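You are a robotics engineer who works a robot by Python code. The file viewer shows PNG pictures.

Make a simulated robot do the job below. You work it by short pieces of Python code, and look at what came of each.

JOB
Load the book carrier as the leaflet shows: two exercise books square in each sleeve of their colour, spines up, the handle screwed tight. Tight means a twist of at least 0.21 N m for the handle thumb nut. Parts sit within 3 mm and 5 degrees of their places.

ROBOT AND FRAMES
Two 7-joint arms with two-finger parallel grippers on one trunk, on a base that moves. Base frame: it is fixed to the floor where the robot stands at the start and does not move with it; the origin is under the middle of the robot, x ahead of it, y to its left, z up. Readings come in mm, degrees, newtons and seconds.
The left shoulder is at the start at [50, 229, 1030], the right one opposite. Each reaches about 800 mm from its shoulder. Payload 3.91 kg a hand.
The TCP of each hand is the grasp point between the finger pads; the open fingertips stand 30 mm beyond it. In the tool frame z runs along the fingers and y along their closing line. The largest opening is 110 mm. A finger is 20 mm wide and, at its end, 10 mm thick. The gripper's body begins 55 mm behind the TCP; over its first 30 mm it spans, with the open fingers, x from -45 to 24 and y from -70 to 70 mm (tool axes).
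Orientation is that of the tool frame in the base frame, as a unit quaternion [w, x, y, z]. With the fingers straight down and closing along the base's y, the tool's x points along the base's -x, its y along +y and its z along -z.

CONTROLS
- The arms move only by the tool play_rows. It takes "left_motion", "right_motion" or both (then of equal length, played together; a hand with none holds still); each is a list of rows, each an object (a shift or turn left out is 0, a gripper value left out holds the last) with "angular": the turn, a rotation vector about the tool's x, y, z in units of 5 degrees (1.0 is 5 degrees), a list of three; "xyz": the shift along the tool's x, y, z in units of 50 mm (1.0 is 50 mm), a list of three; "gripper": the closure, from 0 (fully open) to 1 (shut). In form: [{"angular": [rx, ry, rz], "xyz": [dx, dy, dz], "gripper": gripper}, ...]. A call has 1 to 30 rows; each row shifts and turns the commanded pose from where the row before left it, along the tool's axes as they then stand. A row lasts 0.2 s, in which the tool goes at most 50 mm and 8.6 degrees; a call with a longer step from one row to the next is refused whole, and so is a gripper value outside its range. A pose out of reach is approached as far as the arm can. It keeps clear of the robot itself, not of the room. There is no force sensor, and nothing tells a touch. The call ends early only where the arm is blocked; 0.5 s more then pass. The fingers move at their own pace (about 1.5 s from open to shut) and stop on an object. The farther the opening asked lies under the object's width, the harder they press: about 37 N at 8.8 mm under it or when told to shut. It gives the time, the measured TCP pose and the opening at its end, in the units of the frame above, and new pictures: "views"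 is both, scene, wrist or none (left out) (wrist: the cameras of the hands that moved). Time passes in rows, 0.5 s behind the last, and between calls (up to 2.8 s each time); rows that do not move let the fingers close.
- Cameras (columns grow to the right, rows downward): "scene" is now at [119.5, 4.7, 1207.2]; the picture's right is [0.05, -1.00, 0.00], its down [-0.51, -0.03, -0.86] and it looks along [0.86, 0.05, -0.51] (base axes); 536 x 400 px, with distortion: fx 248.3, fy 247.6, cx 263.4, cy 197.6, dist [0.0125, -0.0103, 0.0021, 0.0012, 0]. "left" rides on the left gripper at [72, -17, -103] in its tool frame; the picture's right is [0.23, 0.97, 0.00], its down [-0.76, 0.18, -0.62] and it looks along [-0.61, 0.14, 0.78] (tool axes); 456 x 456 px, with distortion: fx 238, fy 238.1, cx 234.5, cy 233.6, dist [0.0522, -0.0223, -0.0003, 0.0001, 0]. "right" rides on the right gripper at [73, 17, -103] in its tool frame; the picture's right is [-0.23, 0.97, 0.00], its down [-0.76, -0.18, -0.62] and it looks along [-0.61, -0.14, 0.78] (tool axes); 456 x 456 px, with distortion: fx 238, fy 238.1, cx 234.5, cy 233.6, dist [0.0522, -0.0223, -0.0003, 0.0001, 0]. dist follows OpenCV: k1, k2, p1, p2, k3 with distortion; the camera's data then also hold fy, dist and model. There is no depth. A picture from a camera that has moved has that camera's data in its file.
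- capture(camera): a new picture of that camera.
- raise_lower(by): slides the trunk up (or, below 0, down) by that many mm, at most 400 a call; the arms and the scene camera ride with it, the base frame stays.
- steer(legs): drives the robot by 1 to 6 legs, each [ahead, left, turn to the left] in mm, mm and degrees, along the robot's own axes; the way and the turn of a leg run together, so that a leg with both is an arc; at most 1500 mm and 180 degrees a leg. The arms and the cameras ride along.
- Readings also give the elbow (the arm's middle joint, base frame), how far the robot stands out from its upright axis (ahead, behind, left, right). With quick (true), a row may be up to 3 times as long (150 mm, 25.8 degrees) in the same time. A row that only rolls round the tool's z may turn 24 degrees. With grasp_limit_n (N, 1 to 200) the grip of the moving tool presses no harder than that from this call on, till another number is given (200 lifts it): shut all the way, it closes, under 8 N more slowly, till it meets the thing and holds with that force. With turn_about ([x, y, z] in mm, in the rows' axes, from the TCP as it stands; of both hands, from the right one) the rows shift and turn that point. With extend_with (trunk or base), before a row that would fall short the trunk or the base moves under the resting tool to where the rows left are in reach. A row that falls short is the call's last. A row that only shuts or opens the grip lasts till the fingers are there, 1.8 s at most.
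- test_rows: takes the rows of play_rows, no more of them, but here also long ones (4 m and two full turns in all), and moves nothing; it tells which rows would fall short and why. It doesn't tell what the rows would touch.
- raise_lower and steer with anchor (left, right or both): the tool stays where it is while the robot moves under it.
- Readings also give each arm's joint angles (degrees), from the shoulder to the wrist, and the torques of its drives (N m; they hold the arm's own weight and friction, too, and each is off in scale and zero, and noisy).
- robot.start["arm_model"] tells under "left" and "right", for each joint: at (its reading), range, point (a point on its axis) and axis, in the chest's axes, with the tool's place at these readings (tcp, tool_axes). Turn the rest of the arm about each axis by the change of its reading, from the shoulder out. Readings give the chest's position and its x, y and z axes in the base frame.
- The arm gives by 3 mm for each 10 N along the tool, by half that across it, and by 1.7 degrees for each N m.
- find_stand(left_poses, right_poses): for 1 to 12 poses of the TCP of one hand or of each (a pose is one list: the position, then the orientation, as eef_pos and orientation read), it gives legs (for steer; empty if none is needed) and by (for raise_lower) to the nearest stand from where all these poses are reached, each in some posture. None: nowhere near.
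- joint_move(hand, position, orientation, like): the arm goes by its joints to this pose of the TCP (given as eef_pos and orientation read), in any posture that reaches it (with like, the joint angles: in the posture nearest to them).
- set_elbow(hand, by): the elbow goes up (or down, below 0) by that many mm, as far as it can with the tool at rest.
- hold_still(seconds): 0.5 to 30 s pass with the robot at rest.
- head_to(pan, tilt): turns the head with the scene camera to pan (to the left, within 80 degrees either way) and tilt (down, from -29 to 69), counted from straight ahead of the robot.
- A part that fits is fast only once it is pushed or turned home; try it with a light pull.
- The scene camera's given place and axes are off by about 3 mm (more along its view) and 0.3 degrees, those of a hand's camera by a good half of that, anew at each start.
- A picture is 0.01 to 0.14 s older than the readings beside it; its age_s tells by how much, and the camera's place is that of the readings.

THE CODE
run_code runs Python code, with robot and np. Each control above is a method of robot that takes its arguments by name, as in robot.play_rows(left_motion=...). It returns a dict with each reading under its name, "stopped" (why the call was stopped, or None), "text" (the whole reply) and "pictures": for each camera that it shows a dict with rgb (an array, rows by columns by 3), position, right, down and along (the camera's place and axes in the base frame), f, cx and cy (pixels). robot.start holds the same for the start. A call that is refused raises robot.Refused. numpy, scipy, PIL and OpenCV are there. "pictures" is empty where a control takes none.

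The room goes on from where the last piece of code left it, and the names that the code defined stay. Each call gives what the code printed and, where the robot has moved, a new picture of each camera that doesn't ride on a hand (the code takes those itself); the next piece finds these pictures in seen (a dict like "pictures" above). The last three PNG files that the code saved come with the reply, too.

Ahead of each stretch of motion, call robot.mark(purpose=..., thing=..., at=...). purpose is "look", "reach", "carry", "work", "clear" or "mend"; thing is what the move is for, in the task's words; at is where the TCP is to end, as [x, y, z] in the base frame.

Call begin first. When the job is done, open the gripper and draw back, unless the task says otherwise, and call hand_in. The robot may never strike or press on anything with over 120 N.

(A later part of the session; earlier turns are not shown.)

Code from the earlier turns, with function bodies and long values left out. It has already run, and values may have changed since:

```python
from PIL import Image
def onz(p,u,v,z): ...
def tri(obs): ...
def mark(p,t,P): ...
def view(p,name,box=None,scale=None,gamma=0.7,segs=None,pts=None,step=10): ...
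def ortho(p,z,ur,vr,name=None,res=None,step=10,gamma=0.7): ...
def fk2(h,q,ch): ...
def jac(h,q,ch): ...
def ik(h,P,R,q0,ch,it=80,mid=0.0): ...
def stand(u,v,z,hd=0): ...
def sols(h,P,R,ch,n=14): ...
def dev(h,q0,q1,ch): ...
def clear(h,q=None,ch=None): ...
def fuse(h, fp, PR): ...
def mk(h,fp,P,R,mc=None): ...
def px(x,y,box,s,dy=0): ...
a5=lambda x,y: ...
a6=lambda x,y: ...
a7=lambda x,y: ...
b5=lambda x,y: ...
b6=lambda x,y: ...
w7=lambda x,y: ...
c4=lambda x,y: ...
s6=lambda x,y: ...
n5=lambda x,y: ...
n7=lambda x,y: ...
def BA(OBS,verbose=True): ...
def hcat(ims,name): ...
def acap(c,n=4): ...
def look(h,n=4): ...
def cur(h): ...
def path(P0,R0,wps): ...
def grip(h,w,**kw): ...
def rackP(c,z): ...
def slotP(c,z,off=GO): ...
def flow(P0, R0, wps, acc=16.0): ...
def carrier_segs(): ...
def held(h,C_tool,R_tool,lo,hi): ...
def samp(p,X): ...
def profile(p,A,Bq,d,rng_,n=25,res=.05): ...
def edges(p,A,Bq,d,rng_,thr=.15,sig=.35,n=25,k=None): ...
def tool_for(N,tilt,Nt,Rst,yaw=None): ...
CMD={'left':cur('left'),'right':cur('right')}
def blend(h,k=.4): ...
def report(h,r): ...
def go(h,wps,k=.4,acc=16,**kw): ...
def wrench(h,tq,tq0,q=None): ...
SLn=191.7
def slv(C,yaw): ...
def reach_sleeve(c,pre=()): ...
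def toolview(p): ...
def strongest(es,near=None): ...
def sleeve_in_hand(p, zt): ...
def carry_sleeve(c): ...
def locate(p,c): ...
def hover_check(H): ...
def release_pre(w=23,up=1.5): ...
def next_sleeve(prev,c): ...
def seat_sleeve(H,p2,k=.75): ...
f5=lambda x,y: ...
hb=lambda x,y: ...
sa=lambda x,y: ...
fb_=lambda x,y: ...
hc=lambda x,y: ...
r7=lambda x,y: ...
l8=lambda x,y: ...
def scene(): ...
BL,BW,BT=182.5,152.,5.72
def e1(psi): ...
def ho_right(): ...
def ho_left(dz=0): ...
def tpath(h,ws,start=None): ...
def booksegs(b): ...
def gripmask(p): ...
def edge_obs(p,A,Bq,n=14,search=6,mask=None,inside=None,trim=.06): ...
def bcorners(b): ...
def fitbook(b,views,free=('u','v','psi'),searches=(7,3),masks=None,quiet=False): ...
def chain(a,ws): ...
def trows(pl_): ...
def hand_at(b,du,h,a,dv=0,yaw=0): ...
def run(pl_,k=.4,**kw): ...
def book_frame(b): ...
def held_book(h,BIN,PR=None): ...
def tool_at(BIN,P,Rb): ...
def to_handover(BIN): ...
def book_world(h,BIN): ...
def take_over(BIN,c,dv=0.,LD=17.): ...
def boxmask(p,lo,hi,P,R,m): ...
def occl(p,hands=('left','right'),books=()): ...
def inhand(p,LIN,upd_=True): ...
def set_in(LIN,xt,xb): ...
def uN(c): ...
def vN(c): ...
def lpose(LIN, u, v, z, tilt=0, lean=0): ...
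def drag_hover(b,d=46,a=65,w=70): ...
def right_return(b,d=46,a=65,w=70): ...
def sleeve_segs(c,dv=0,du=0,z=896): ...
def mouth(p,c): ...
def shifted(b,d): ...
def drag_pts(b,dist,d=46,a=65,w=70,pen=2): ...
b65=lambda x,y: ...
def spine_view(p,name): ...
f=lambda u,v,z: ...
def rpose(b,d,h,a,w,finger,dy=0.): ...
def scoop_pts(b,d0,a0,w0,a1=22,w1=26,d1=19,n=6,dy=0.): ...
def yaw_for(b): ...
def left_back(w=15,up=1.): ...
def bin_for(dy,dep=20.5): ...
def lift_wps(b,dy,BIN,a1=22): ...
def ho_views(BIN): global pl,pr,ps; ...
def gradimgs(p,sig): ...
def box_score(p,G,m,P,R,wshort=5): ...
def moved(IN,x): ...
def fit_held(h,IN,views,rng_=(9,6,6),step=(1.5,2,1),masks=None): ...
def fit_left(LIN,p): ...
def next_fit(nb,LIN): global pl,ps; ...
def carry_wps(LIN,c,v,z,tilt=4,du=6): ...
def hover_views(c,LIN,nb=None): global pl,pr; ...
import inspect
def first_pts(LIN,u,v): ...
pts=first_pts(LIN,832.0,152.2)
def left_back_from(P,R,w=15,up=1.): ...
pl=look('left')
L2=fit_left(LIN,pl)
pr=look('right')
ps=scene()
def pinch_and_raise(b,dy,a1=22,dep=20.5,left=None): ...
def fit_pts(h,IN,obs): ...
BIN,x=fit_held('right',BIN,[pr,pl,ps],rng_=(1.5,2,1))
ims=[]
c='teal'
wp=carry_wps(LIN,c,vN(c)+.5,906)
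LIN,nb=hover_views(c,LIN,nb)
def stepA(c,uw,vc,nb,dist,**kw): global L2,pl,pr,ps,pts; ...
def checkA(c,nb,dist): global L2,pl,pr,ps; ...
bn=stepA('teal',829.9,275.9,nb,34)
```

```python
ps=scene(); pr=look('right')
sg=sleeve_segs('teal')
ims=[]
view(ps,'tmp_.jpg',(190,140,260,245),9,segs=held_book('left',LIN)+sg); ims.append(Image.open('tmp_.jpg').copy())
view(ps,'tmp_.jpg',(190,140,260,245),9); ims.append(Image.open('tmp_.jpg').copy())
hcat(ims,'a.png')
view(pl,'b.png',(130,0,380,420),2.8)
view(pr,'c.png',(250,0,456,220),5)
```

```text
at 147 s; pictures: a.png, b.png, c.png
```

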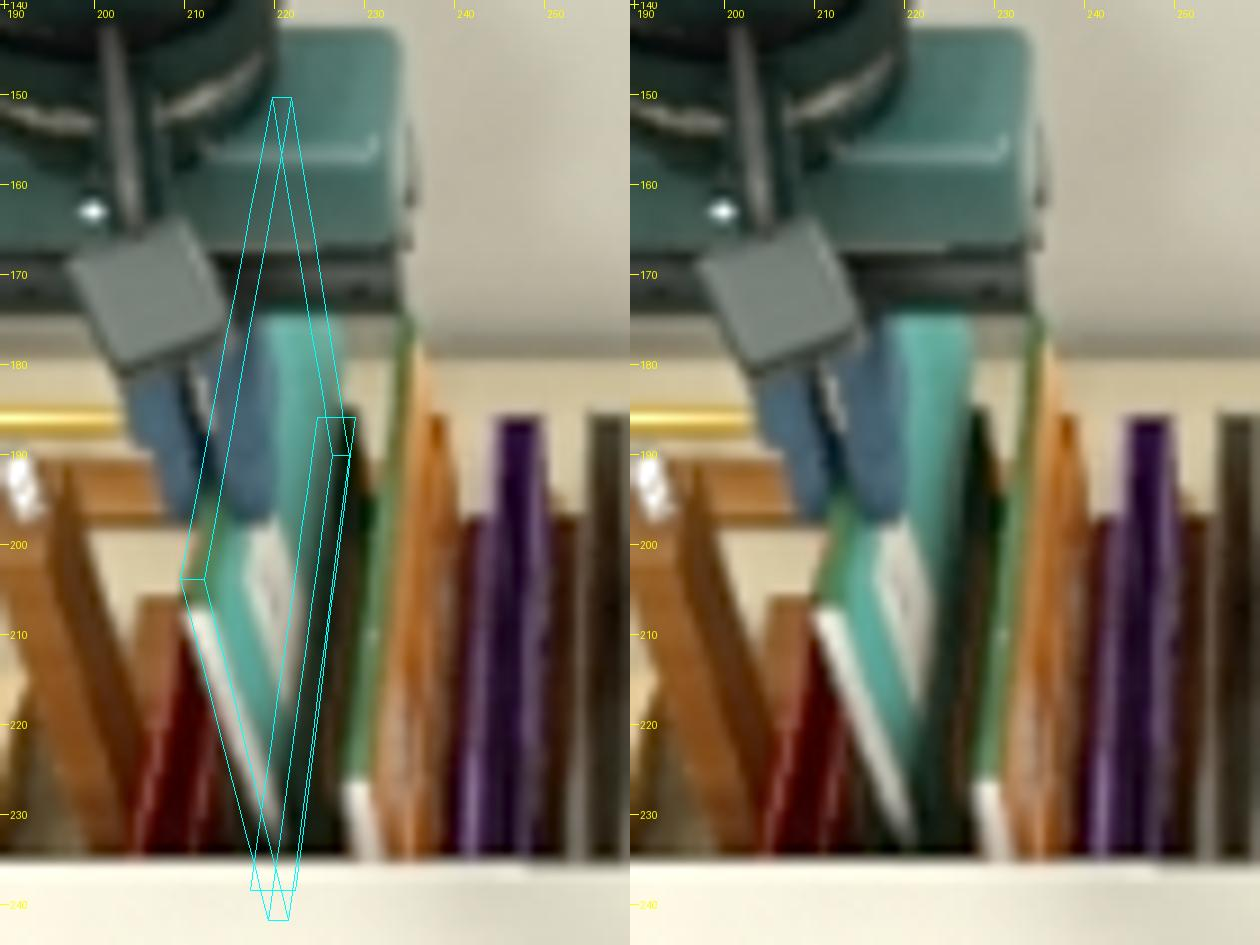

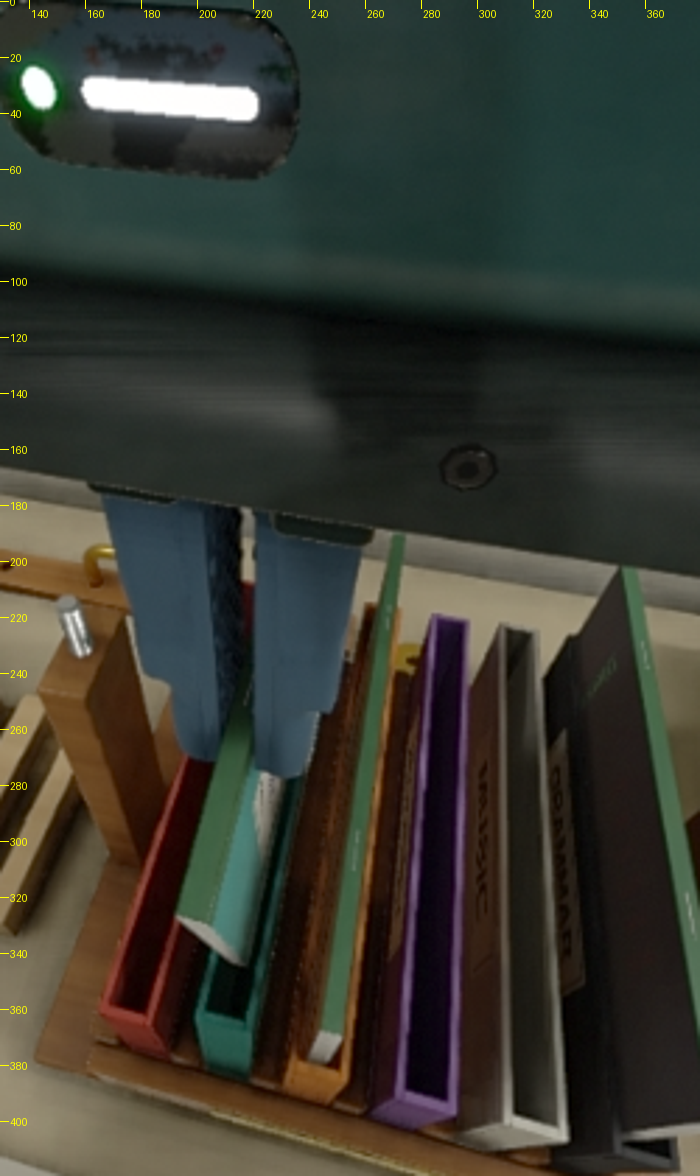

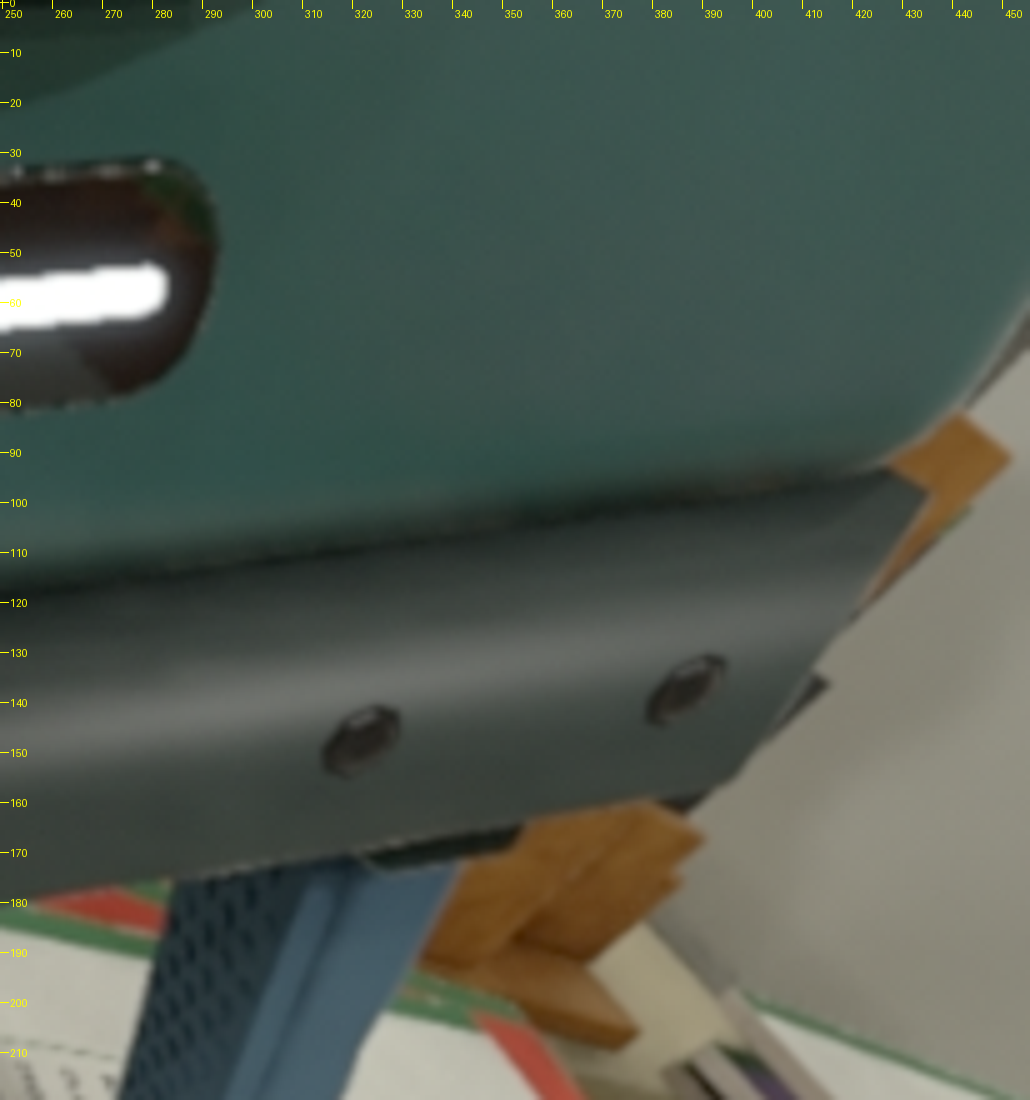

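```python
pl=look('left')
Lp,x=fit_pts('left',LIN,[(pl,[0,BW/2,0],(198.5,328)),(pl,[0,-BW/2,0],(213.5,343.3)),(ps,[0,BW/2,0],(211.2,207.3))])
P,R=book_world('left',Lp)
for nm,X in dict(nt=[0,BW/2,0],nb=[0,-BW/2,0],fb=[BL,-BW/2,0],ft=[BL,BW/2,0]).items(): print(nm,P+R@X, Lp[0]+Lp[1]@X)
print('tilt',np.degrees(np.arcsin(R[2,0])))
ims=[]
view(pl,'tmp_.jpg',(180,300,250,400),9,gamma=.5,segs=held_book('left',Lp)+sleeve_segs('teal')); ims.append(Image.open('tmp_.jpg').copy())
view(ps,'tmp_.jpg',(190,140,260,245),8.5,segs=held_book('left',Lp)); ims.append(Image.open('tmp_.jpg').copy())
hcat(ims,'a.png'); mouth(pl,'teal'); print(BL,SLn)
print(edges(pl,[0,271,896],[0,280,896],[1,0,0],(822,850),sig=.3))
```

```text
[ 12.4 -10.2   9.2  -0.9] [-0.3 -0.1  2.   0.4  0.2 -0.2  0.9 -0.3]
nt [ 830.5  276.5 1017.3] [41.6  0.  24.5]
nb [856.7 276.5 867.5] [ 17.    0.  174.5]
fb [1036.5  276.7  899. ] [-163.1    0.   144.9]
ft [1010.3  276.7 1048.7] [-138.4    0.    -5.1]
tilt 9.917583591726482
   mouth (model v 275.1 u 829.3): across [(266.37, 31), (268.82, -12), (282.57, 8), (284.77, -38)] right rim [(264.42, 7), (266.87, 16), (269.12, -21), (272.22, 13)] near wall [(824.02, 16), (832.77, -11)]
182.5 191.7
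[(823.55, 17), (835.4, -43)]
at 147 s; pictures: a.png
```

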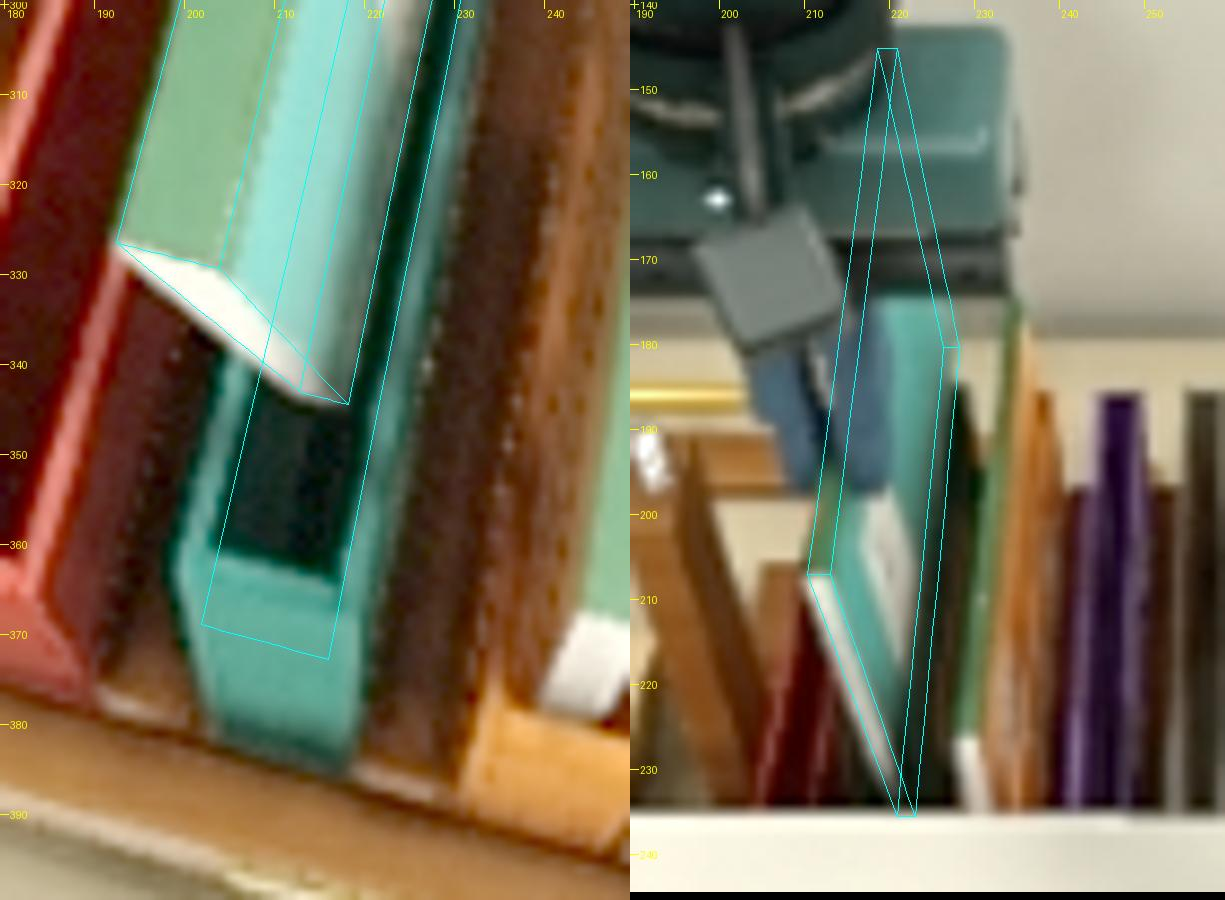

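```python
LIN=Lp; CMD['left']=(pl['P'],pl['R']); u=829.9; v=275.8
ws=[(lpose(LIN,853,v,879,9.9),1),(lpose(LIN,840,v,885.5,9),1),(lpose(LIN,u-2.5,v,886,7),2),(lpose(LIN,u-4,v,886,.5),3),(lpose(LIN,u-2,v+.5,876,.2),1)]
pts=chain(CMD['left'],ws)
mark('mend','teal exercise book',pts[-1][0])
run({'left':pts},grasp_limit_n=10,k=0)
pl=look('left'); ps=scene()
ims=[]
view(pl,'tmp_.jpg',(165,290,265,410),7.5,gamma=.5,segs=held_book('left',LIN)+sleeve_segs('teal')); ims.append(Image.open('tmp_.jpg').copy())
view(ps,'tmp_.jpg',(190,140,260,245),8.5,segs=held_book('left',LIN)); ims.append(Image.open('tmp_.jpg').copy())
hcat(ims,'a.png'); mouth(pl,'teal')
```

```text
left t 148.9 est [ 873.5  275.5 1044.5] err [ 1.1 -1.2 -1.1] [-0.1, 0.18, 0.26] w 5.2 tq [13.68, -0.53, 6.83, -0.18, 0.2, -0.08, -0.07] q [88, 26, -95, 80, 97, -90, 54] leaf 214 chest 1277.0
   mouth (model v 275.1 u 829.3): across [(264.22, 8), (268.87, -12), (270.82, 17), (272.92, 25), (279.22, 8), (280.87, 9), (286.32, -8)] right rim [(263.87, 4), (266.62, 7), (268.82, -10), (271.17, 15), (272.47, 15)] near wall [(825.07, 35), (828.72, -33)]
at 149 s; pictures: scene, a.png
```

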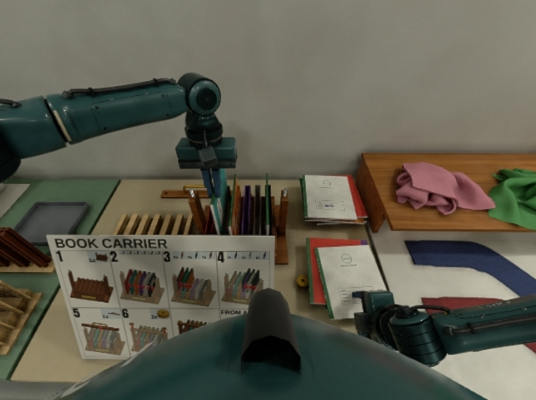

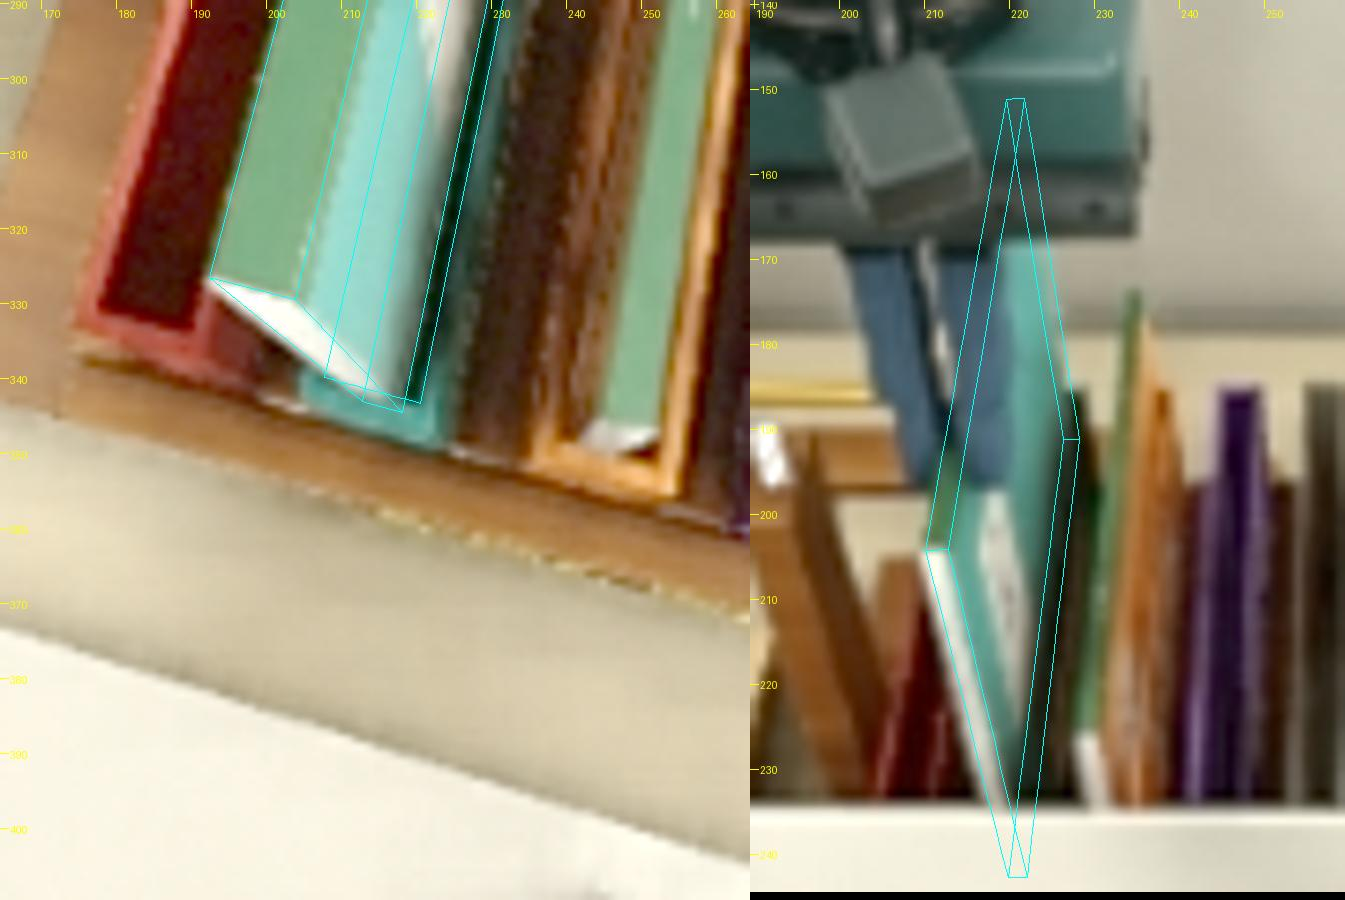

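```python
def first_pts(LIN,u,v):
    return chain(CMD['left'],[(lpose(LIN,u+4.2,v,897,4.5),1),(lpose(LIN,u+4.0,v,888,4.5),1),(lpose(LIN,u-4,v,887,4.5),2),(lpose(LIN,u-4,v,886,.4),2),(lpose(LIN,u-2,v+.5,876,.2),1)])
def stepA(c,uw,vc,nb,dist,**kw):
    global pl,pr,ps,pts,L2,UV
    CMD['left']=(pl['P'],pl['R']); d={}; UV=(uw,vc)
    d['left']=first_pts(LIN,uw,vc)
    if nb is not None and dist:
        CMD['right']=(pr['P'],pr['R']); d['right']=drag_pts(nb,dist,**kw)
    mark('carry',c+' exercise book',lpose(LIN,uw+1,vc+3,794)[0])
    run(d,grasp_limit_n=10,k=0)
    return checkA(c,nb,dist)
def home_pts(LIN,u,v):
    p=chain(CMD['left'],[(lpose(LIN,u+1.,v+2.6,852,0),1),(lpose(LIN,u+1.,v+4.0,804,0),2),(lpose(LIN,u+1.,v+4.0,794.,0),1)])
    return p+[(p[-1][0],p[-1][1],None)]+left_back_from(p[-1][0],p[-1][1])
def stepB(c,bn,right=None):
    global pr,pl,ps
    d={'left':home_pts(LIN,*UV)}
    if right is not None: d['right']=right
    mark('carry',c+' exercise book',lpose(LIN,UV[0]+1,UV[1]+3,794)[0])
    run(d,grasp_limit_n=32); pr=look('right'); ps=scene(); ims=[]
    if bn is not None:
        view(pr,'tmp_.jpg',(130,150,400,456),2.6,segs=booksegs(bn)); ims.append(Image.open('tmp_.jpg').copy())
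    view(ps,'tmp_.jpg',(190,150,400,340),4.2,segs=booksegs(bn) if bn else None); ims.append(Image.open('tmp_.jpg').copy())
    hcat(ims,'a.png')
UV=(829.7,275.8)
dy=yaw_for(bn); print(dy)
stepB('teal',bn,scoop_pts(bn,46,65,70,dy=dy))
```

```text
0.0
left t 152.7 est [ 843.9   39.1 1154.2] err [ 1.9 -1.2 -2.8] [-0.07, 0.55, 0.32] w 29.5 tq [12.34, 0.87, 5.8, -1.78, -0.09, 0.12, -0.11] q [98, -11, -88, 58, 97, -95, 70] leaf 274 chest 1273.8
right t 152.7 est [664.9 -57.7 829.8] err [ 0.8 -0.1 -1.5] [0.23, 0.1, -0.06] w 26.4 tq [4.35, 3.81, 1.83, 3.62, -0.68, -0.56, 0.05] q [37, 49, -124, 111, -54, -86, 38] leaf 257 chest 1273.8
at 153 s; pictures: scene, a.png
```

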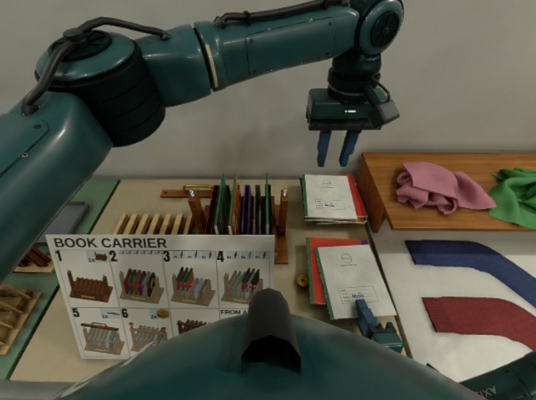

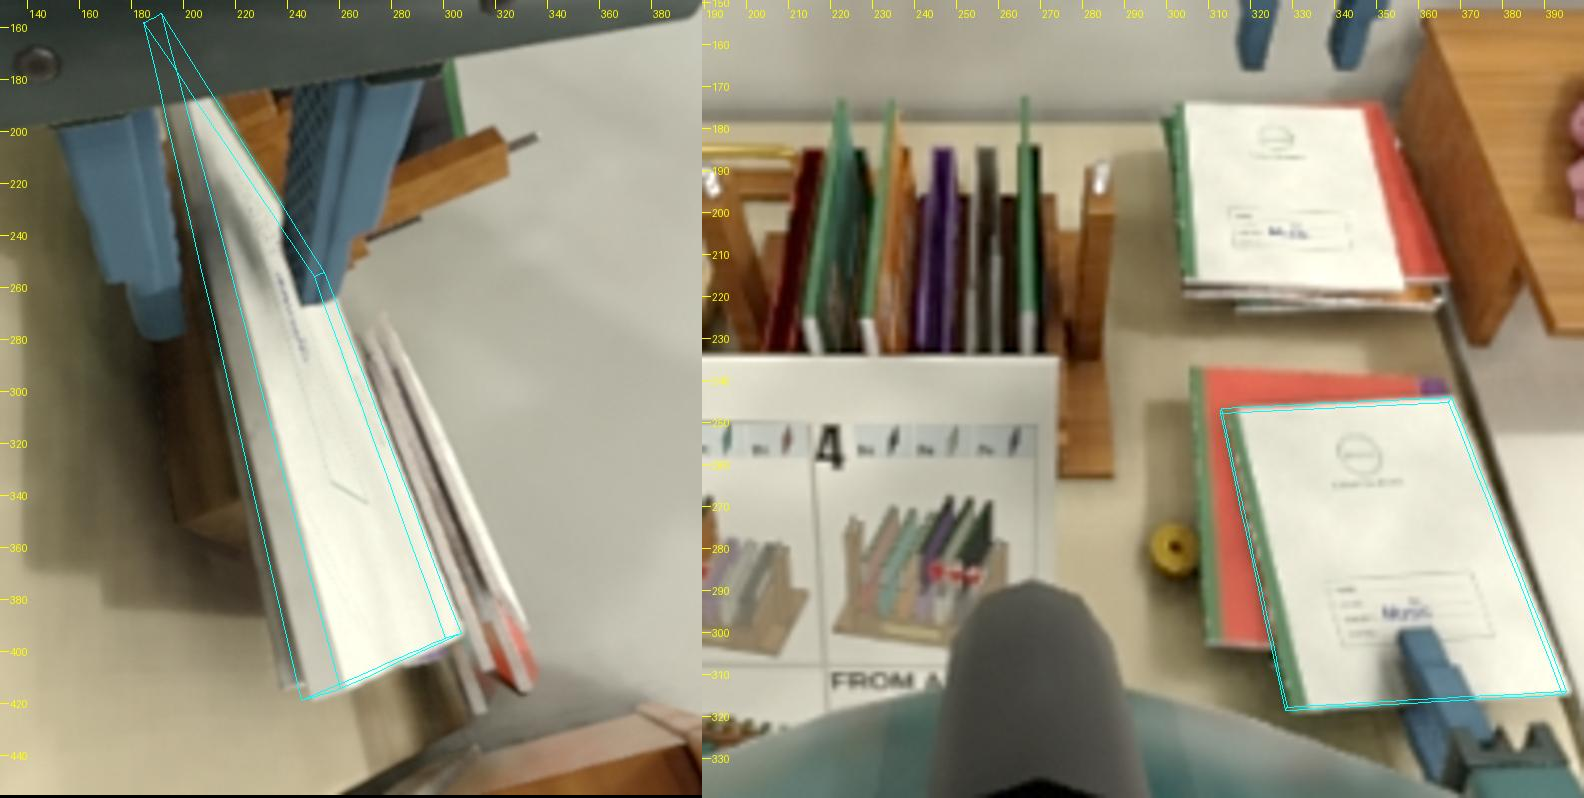

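```python
B0=pinch_and_raise(bn,dy,dep=22)
BIN,x=fit_held('right',B0,[pr,pl,ps],rng_=(7.5,2,5)); ho_views(BIN)
```

```text
right t 157.2 est [ 792.9   40.  1019.3] err [ 0.9  0.1 -0.7] [0.21, 0.03, -0.19] w 4.9 tq [7.77, 2.39, 4.23, 4.72, -1.27, -0.13, 0.01] q [39, 41, -95, 122, -54, -88, 99] leaf 146 chest 1275.4
   held fit: along, up, turn, side(other hand), side(scene) [-3.53, -0.38, -0.04, 0.82, -2.03]
at 157 s; pictures: scene, a.png
```

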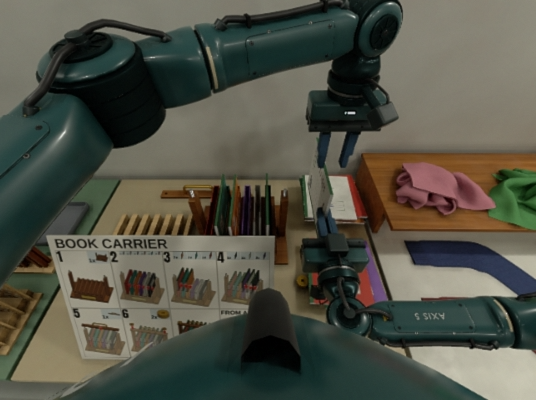

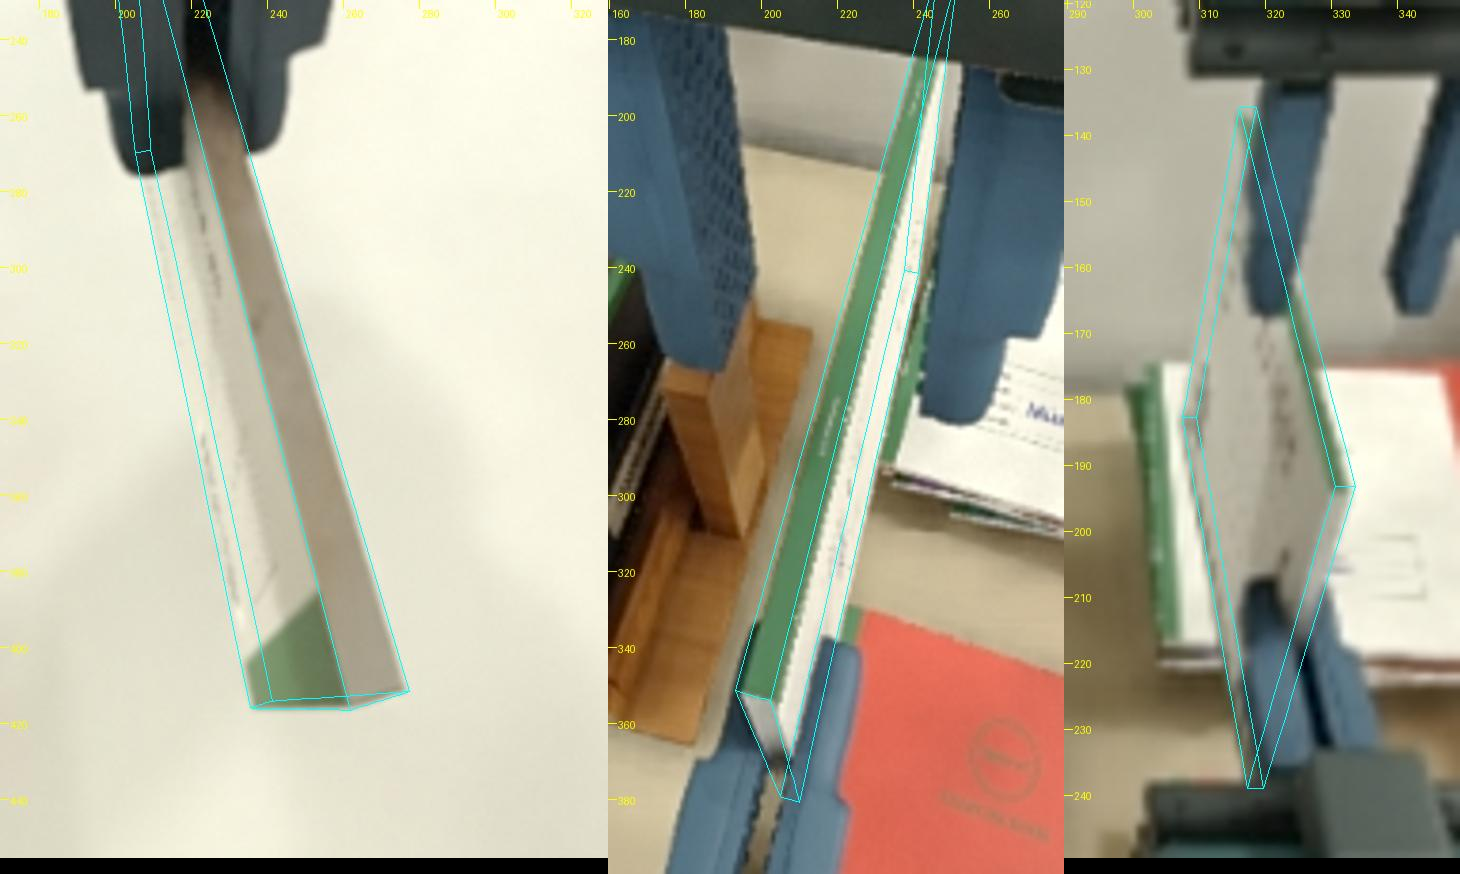

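```python
def stepD(c,guess,LD=17.):
    global LIN,nb
    LIN=take_over(BIN,c,LD=LD)
    nb=next_fit(guess,LIN)
    LIN=fit_left(LIN,pl)
    ims=[]
    view(pl,'tmp_.jpg',(160,170,456,456),2.6,segs=held_book('left',LIN)+booksegs(nb)); ims.append(Image.open('tmp_.jpg').copy())
    view(ps,'tmp_.jpg',(290,165,410,330),4.5,segs=booksegs(nb)); ims.append(Image.open('tmp_.jpg').copy())
    hcat(ims,'a.png')
print(onz(pl,(227,329),818.9), onz(pl,(279,347),818.9), onz(ps,(306,237),818.9))
```

```text
Traceback (most recent call last):
  File "code99", line 10, in <module>
    print(onz(pl,(227,329),818.9), onz(pl,(279,347),818.9), onz(ps,(306,237),818.9))
          ~~~^^^^^^^^^^^^^^^^^^^^
TypeError: onz() missing 1 required positional argument: 'z'
at 157 s; pictures: none, as the robot has not moved
```

```python
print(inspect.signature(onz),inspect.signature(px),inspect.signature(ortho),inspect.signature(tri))
print(onz(pl,227,329,818.9), onz(pl,279,347,818.9), onz(ps,306,237,818.9))
```

```text
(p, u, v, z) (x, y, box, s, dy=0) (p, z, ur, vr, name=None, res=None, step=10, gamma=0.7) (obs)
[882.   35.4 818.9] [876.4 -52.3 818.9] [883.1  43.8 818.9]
at 157 s; pictures: none, as the robot has not moved
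```

```python
stepD('white',dict(u=787.1,v=-26.2,psi=-3.65,z=818.9,c='red'))
```

```text
left t 158.5 est [ 842.    40.5 1107.3] err [ 2.5  0.6 -0.6] [0.29, 0.37, 0.02] w 29.5 tq [12.61, -0.99, 6.09, -1.51, -0.03, -0.04, -0.2] q [93, -10, -91, 61, 94, -91, 71] leaf 249 chest 1275.4
left grip 4.7 t 159.6 None
right grip 30.1 t 160.5 None
book in left hand [43.9 -1.4 88.8] turn -0.39
book {'u': 788.37, 'v': -25.8, 'psi': -3.59, 'z': 818.9, 'c': 'red'} edges [(8, -0.03), (9, 0.08), (0, 0.0), (0, 0.0)] mad 0.14
   book corners in hand: model 43.9 top [(42.71, 109), (44.81, -33)] bottom [(37.76, -19), (48.76, -5)]
   top 42.71 bottom 41.69 expected 41.69
at 161 s; pictures: scene, a.png
```

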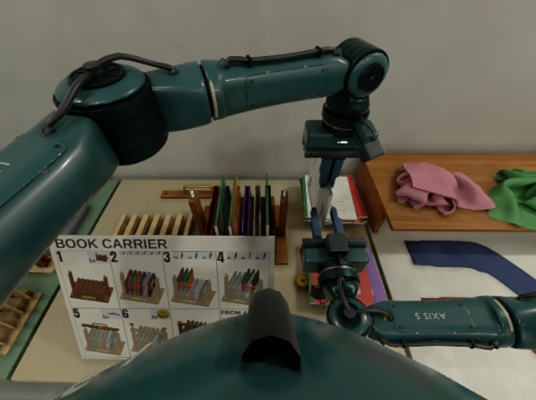

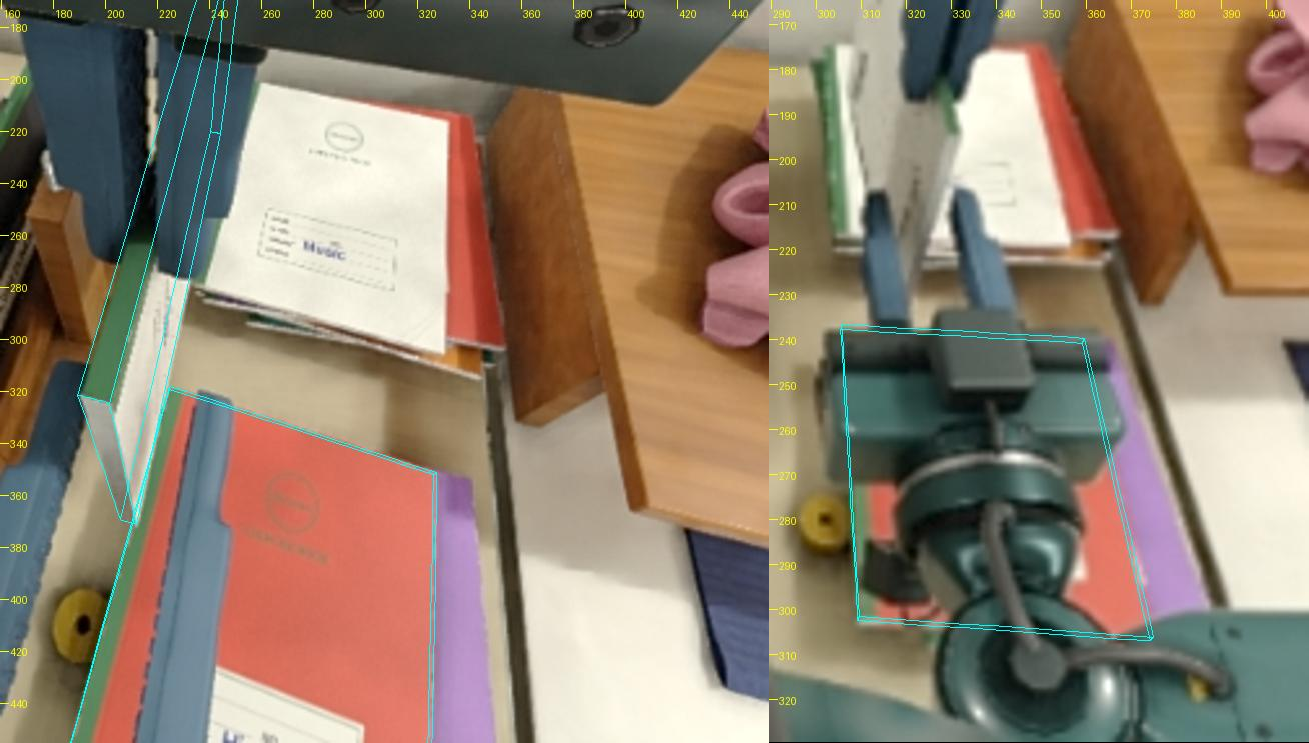

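```python
def stepE(c,right=None):
    global LIN,nb
    wp=carry_wps(LIN,c,vN(c)+.5,906,tilt=4.5)
    mark('carry',c+' exercise book',wp[-1][0])
    run({'left':flow(*CMD['left'],wp),'right':right if right is not None else right_return(nb)})
    LIN,nb=hover_views(c,LIN,nb)
stepE('white')
```

```text
left t 165.0 est [ 866.8  183.5 1072.5] err [ 1.1  0.6 -0.9] [0.13, -0.05, -0.04] w 4.7 tq [13.29, -0.62, 7.47, -1.29, -0.16, 0.1, -0.17] q [91, 16, -94, 85, 88, -85, 70] leaf 233 chest 1274.7
right t 165.0 est [698.4 -19.4 842.2] err [-0.4  0.7 -1.1] [0.02, -0.1, 0.11] w 70.2 tq [7.89, 1.82, 3.69, 3.44, -0.4, -0.28, 0.1] q [62, 46, -119, 123, 15, -70, 18] leaf 180 chest 1274.7
   book corners in hand: model 42.2 top [(42.7, 149), (44.7, -45)] bottom [(42.8, -89), (48.45, 72)]
   top 42.7 bottom 42.55 expected 41.68
   mouth (model v 182.2 u 830.0): across [(174.32, 67), (176.77, -65), (189.77, 61), (191.92, -74)] right rim [(174.47, 23), (176.82, -29), (179.82, 8)] near wall [(828.9, 29), (831.45, -120)]
book {'u': 786.81, 'v': -23.72, 'psi': -3.38, 'z': 819.01, 'c': 'red'} edges [(14, -0.0), (14, -0.03), (0, 0.0), (11, -0.0)] mad 0.19
   near bottom corner [836.4 183.7 905. ]
at 165 s; pictures: scene, a.png
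```

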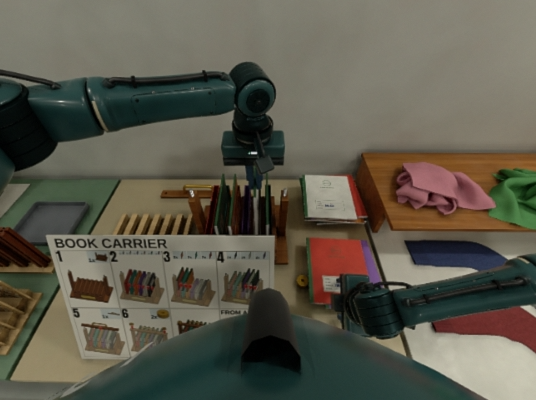

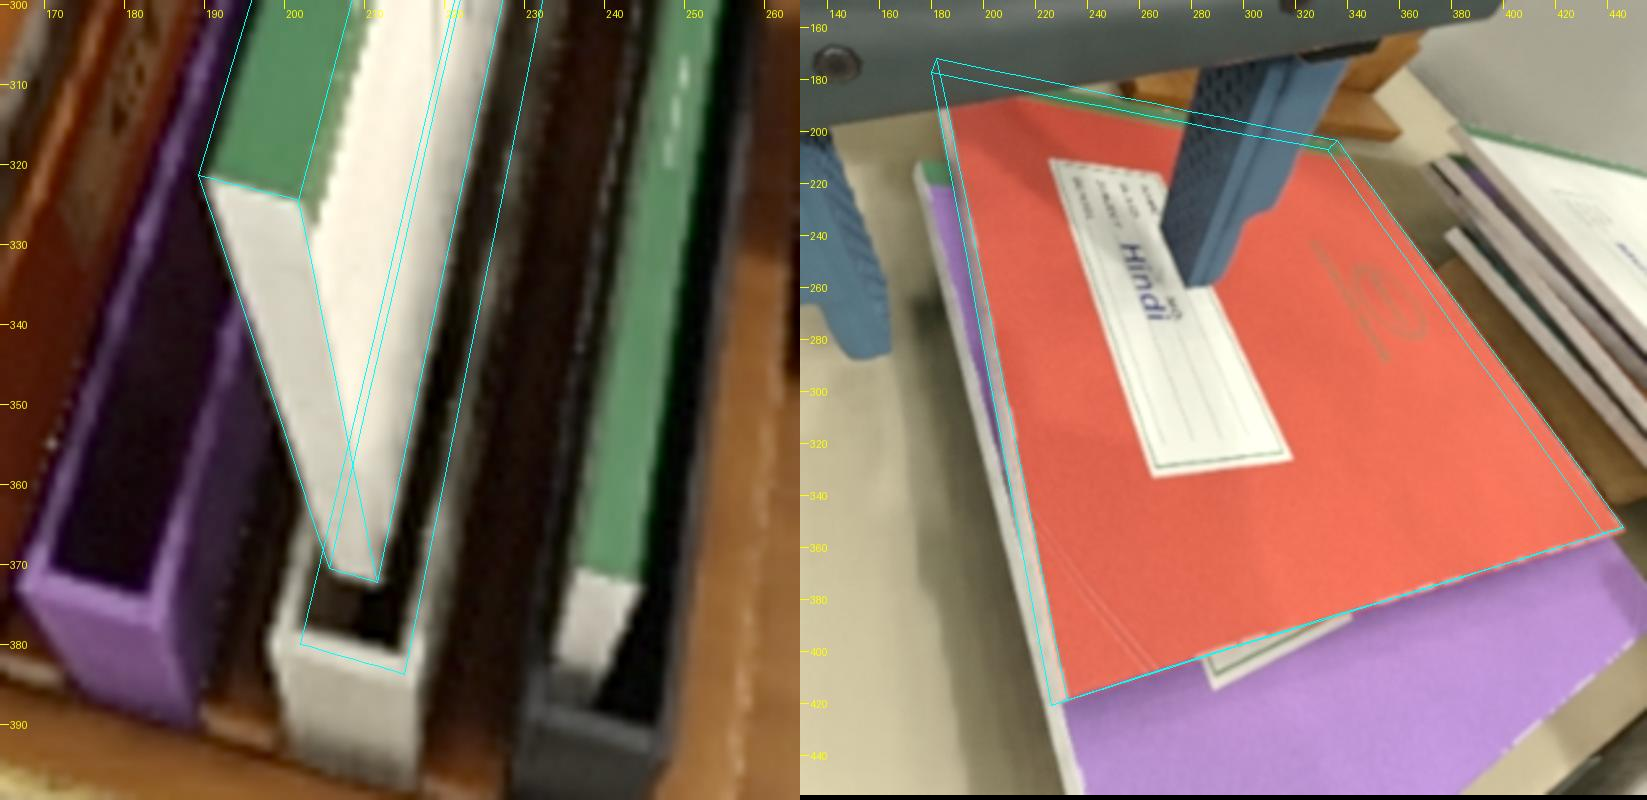

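```python
bn=stepA('white',831.4,183.3,nb,31)
```

```text
left t 166.9 est [ 870.6  182.5 1041.5] err [-1.  -1.6  0.6] [-0.1, 0.01, -0.07] w 5.2 tq [13.82, -0.52, 7.37, -0.99, 0.0, -0.03, -0.14] q [88, 14, -95, 80, 88, -84, 66] leaf 212 chest 1276.0
right t 166.9 est [667.8 -17.8 832.3] err [ 1.5 -1.2  2.9] [-0.04, -0.91, -0.23] w 70.5 tq [4.94, 2.01, 1.53, 3.59, 0.53, 0.21, 0.04] q [58, 45, -121, 124, 9, -73, 22] leaf 191 chest 1276.0
   book corners in hand: model 42.6 top [(42.77, 150), (44.72, -41)] bottom [(36.67, 14), (48.47, -60)]
   top 42.77 bottom 42.62 expected 42.62
book {'u': 758.15, 'v': -23.52, 'psi': -3.65, 'z': 819.01, 'c': 'red'} edges [(13, 0.02), (14, 0.01), (1, 0.08), (10, 0.01)] mad 0.15
at 167 s; pictures: scene, a.png
```

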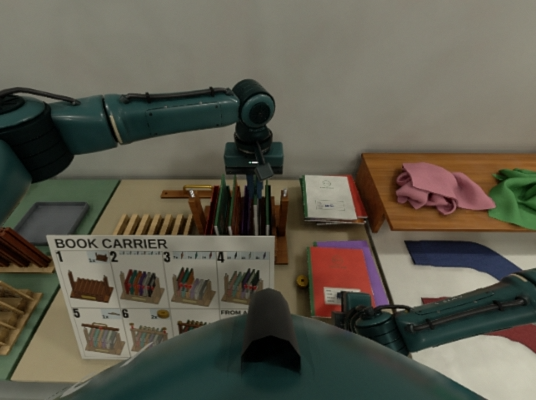

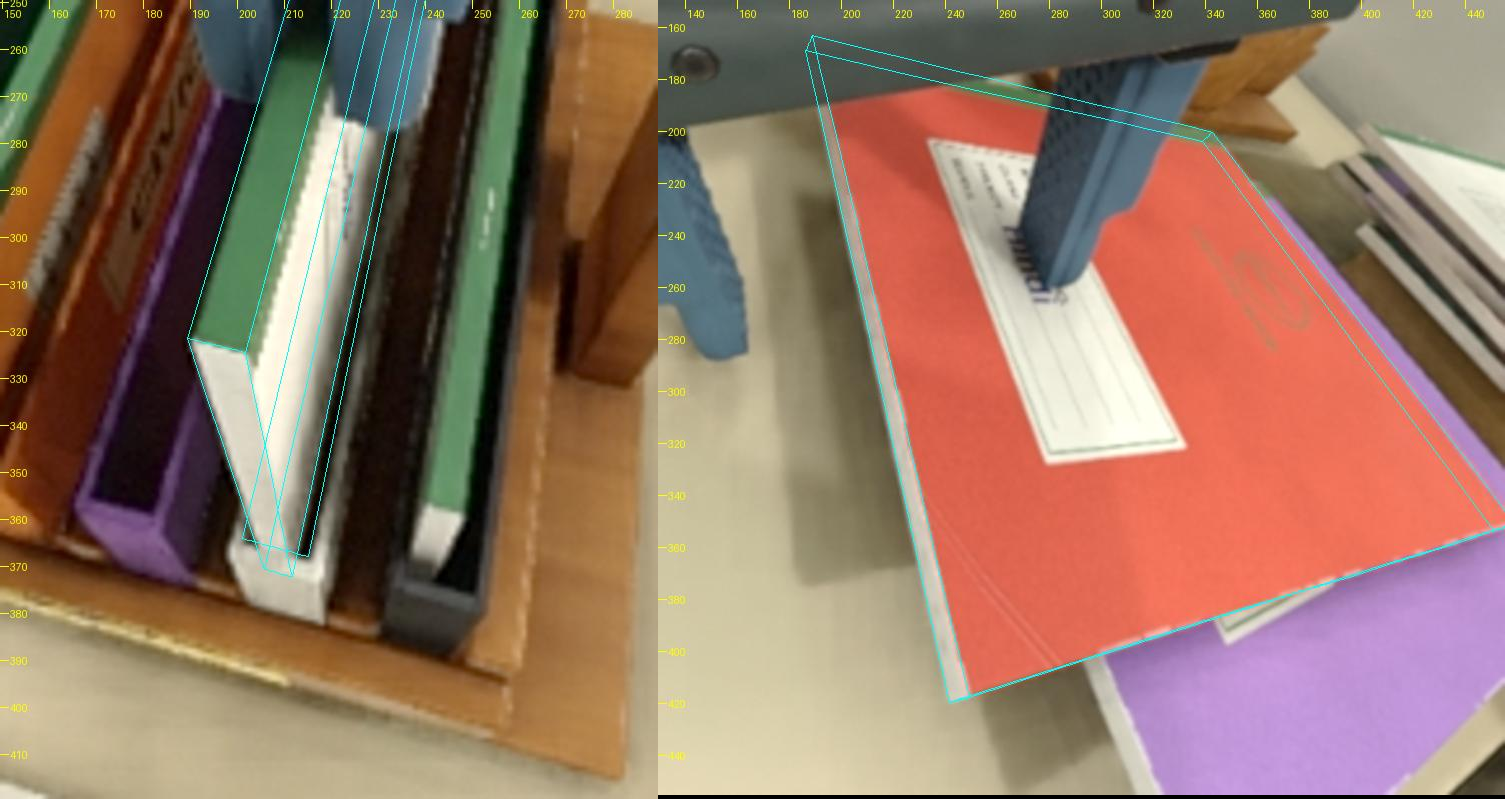

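```python
dy=yaw_for(bn); print(dy)
stepB('white',bn,scoop_pts(bn,46,65,70,a1=25,d1=17,dy=dy))
```

```text
16.31313493569225
left t 170.5 est [ 841.6   39.4 1159.8] err [-0.4 -1.   2.8] [-0.03, 0.11, 0.03] w 29.8 tq [12.55, 0.62, 5.9, -1.25, -0.07, 0.12, -0.06] q [98, -11, -87, 60, 96, -96, 71] leaf 273 chest 1275.0
right t 170.5 est [663.4 -24.2 826.2] err [ 0.5 -0.6  1.4] [0.13, 0.14, 0.11] w 26.5 tq [4.78, 3.99, 1.84, 4.06, -0.71, -0.48, 0.06] q [37, 49, -122, 112, -56, -76, 33] leaf 252 chest 1275.0
at 171 s; pictures: scene, a.png
```

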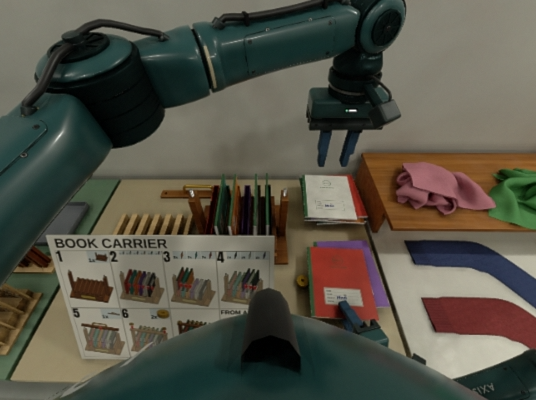

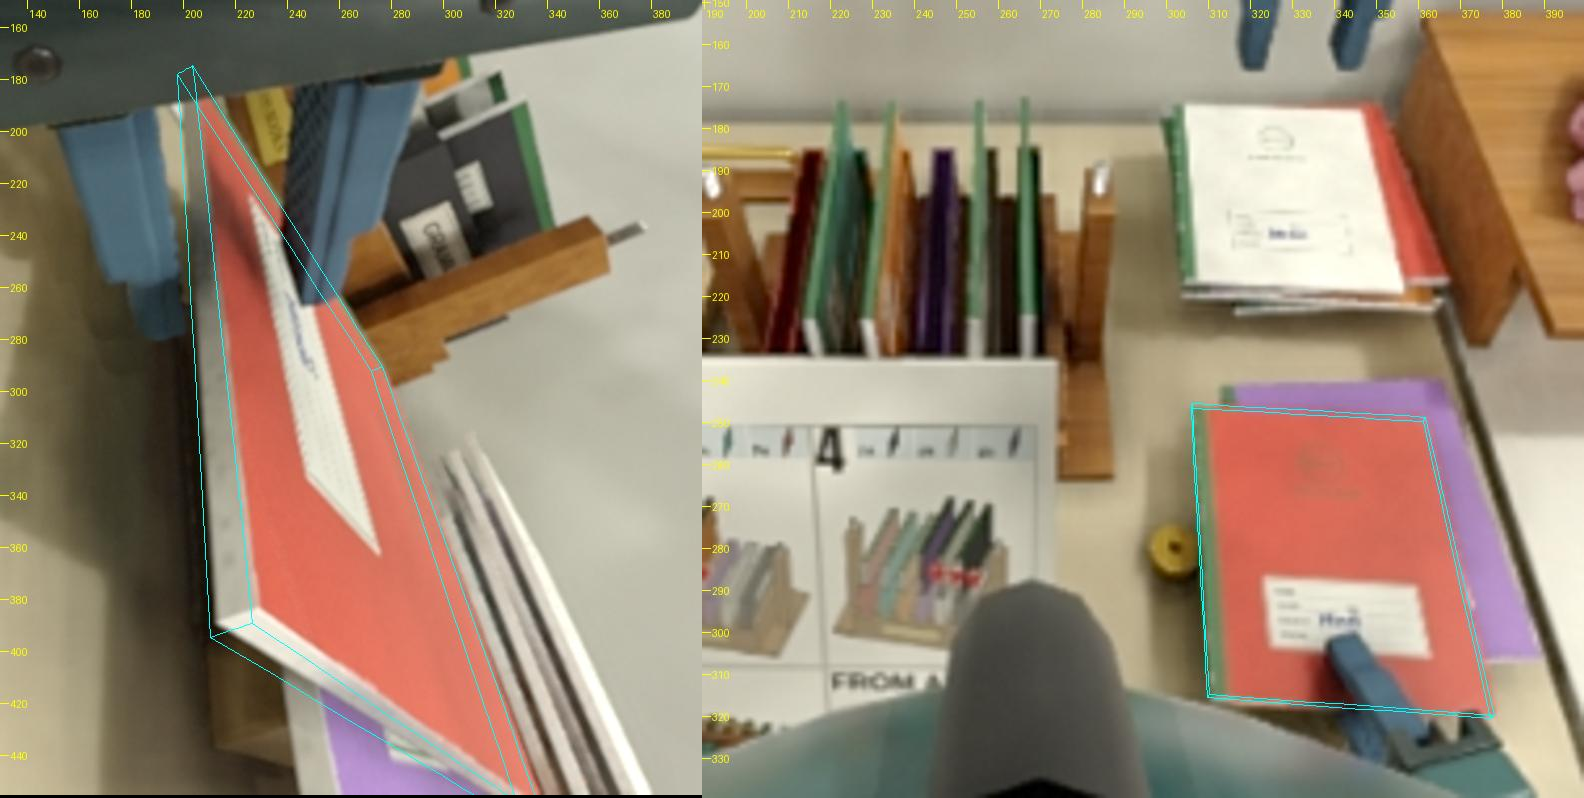

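```python
B0=pinch_and_raise(bn,dy,a1=25,dep=22)
BIN,x=fit_held('right',B0,[pr,pl,ps],rng_=(7.5,2,5)); ho_views(BIN)
```

```text
right t 175.0 est [ 794.    38.8 1012.4] err [ 0.8 -1.2  0.8] [-0.18, -0.21, 0.25] w 5.4 tq [8.06, 1.67, 4.19, 4.62, -1.09, -0.47, 0.01] q [39, 38, -100, 110, -72, -92, 109] leaf 125 chest 1275.0
   held fit: along, up, turn, side(other hand), side(scene) [-1.45, -0.3, 1.82, 0.19, -1.32]
at 175 s; pictures: scene, a.png
```

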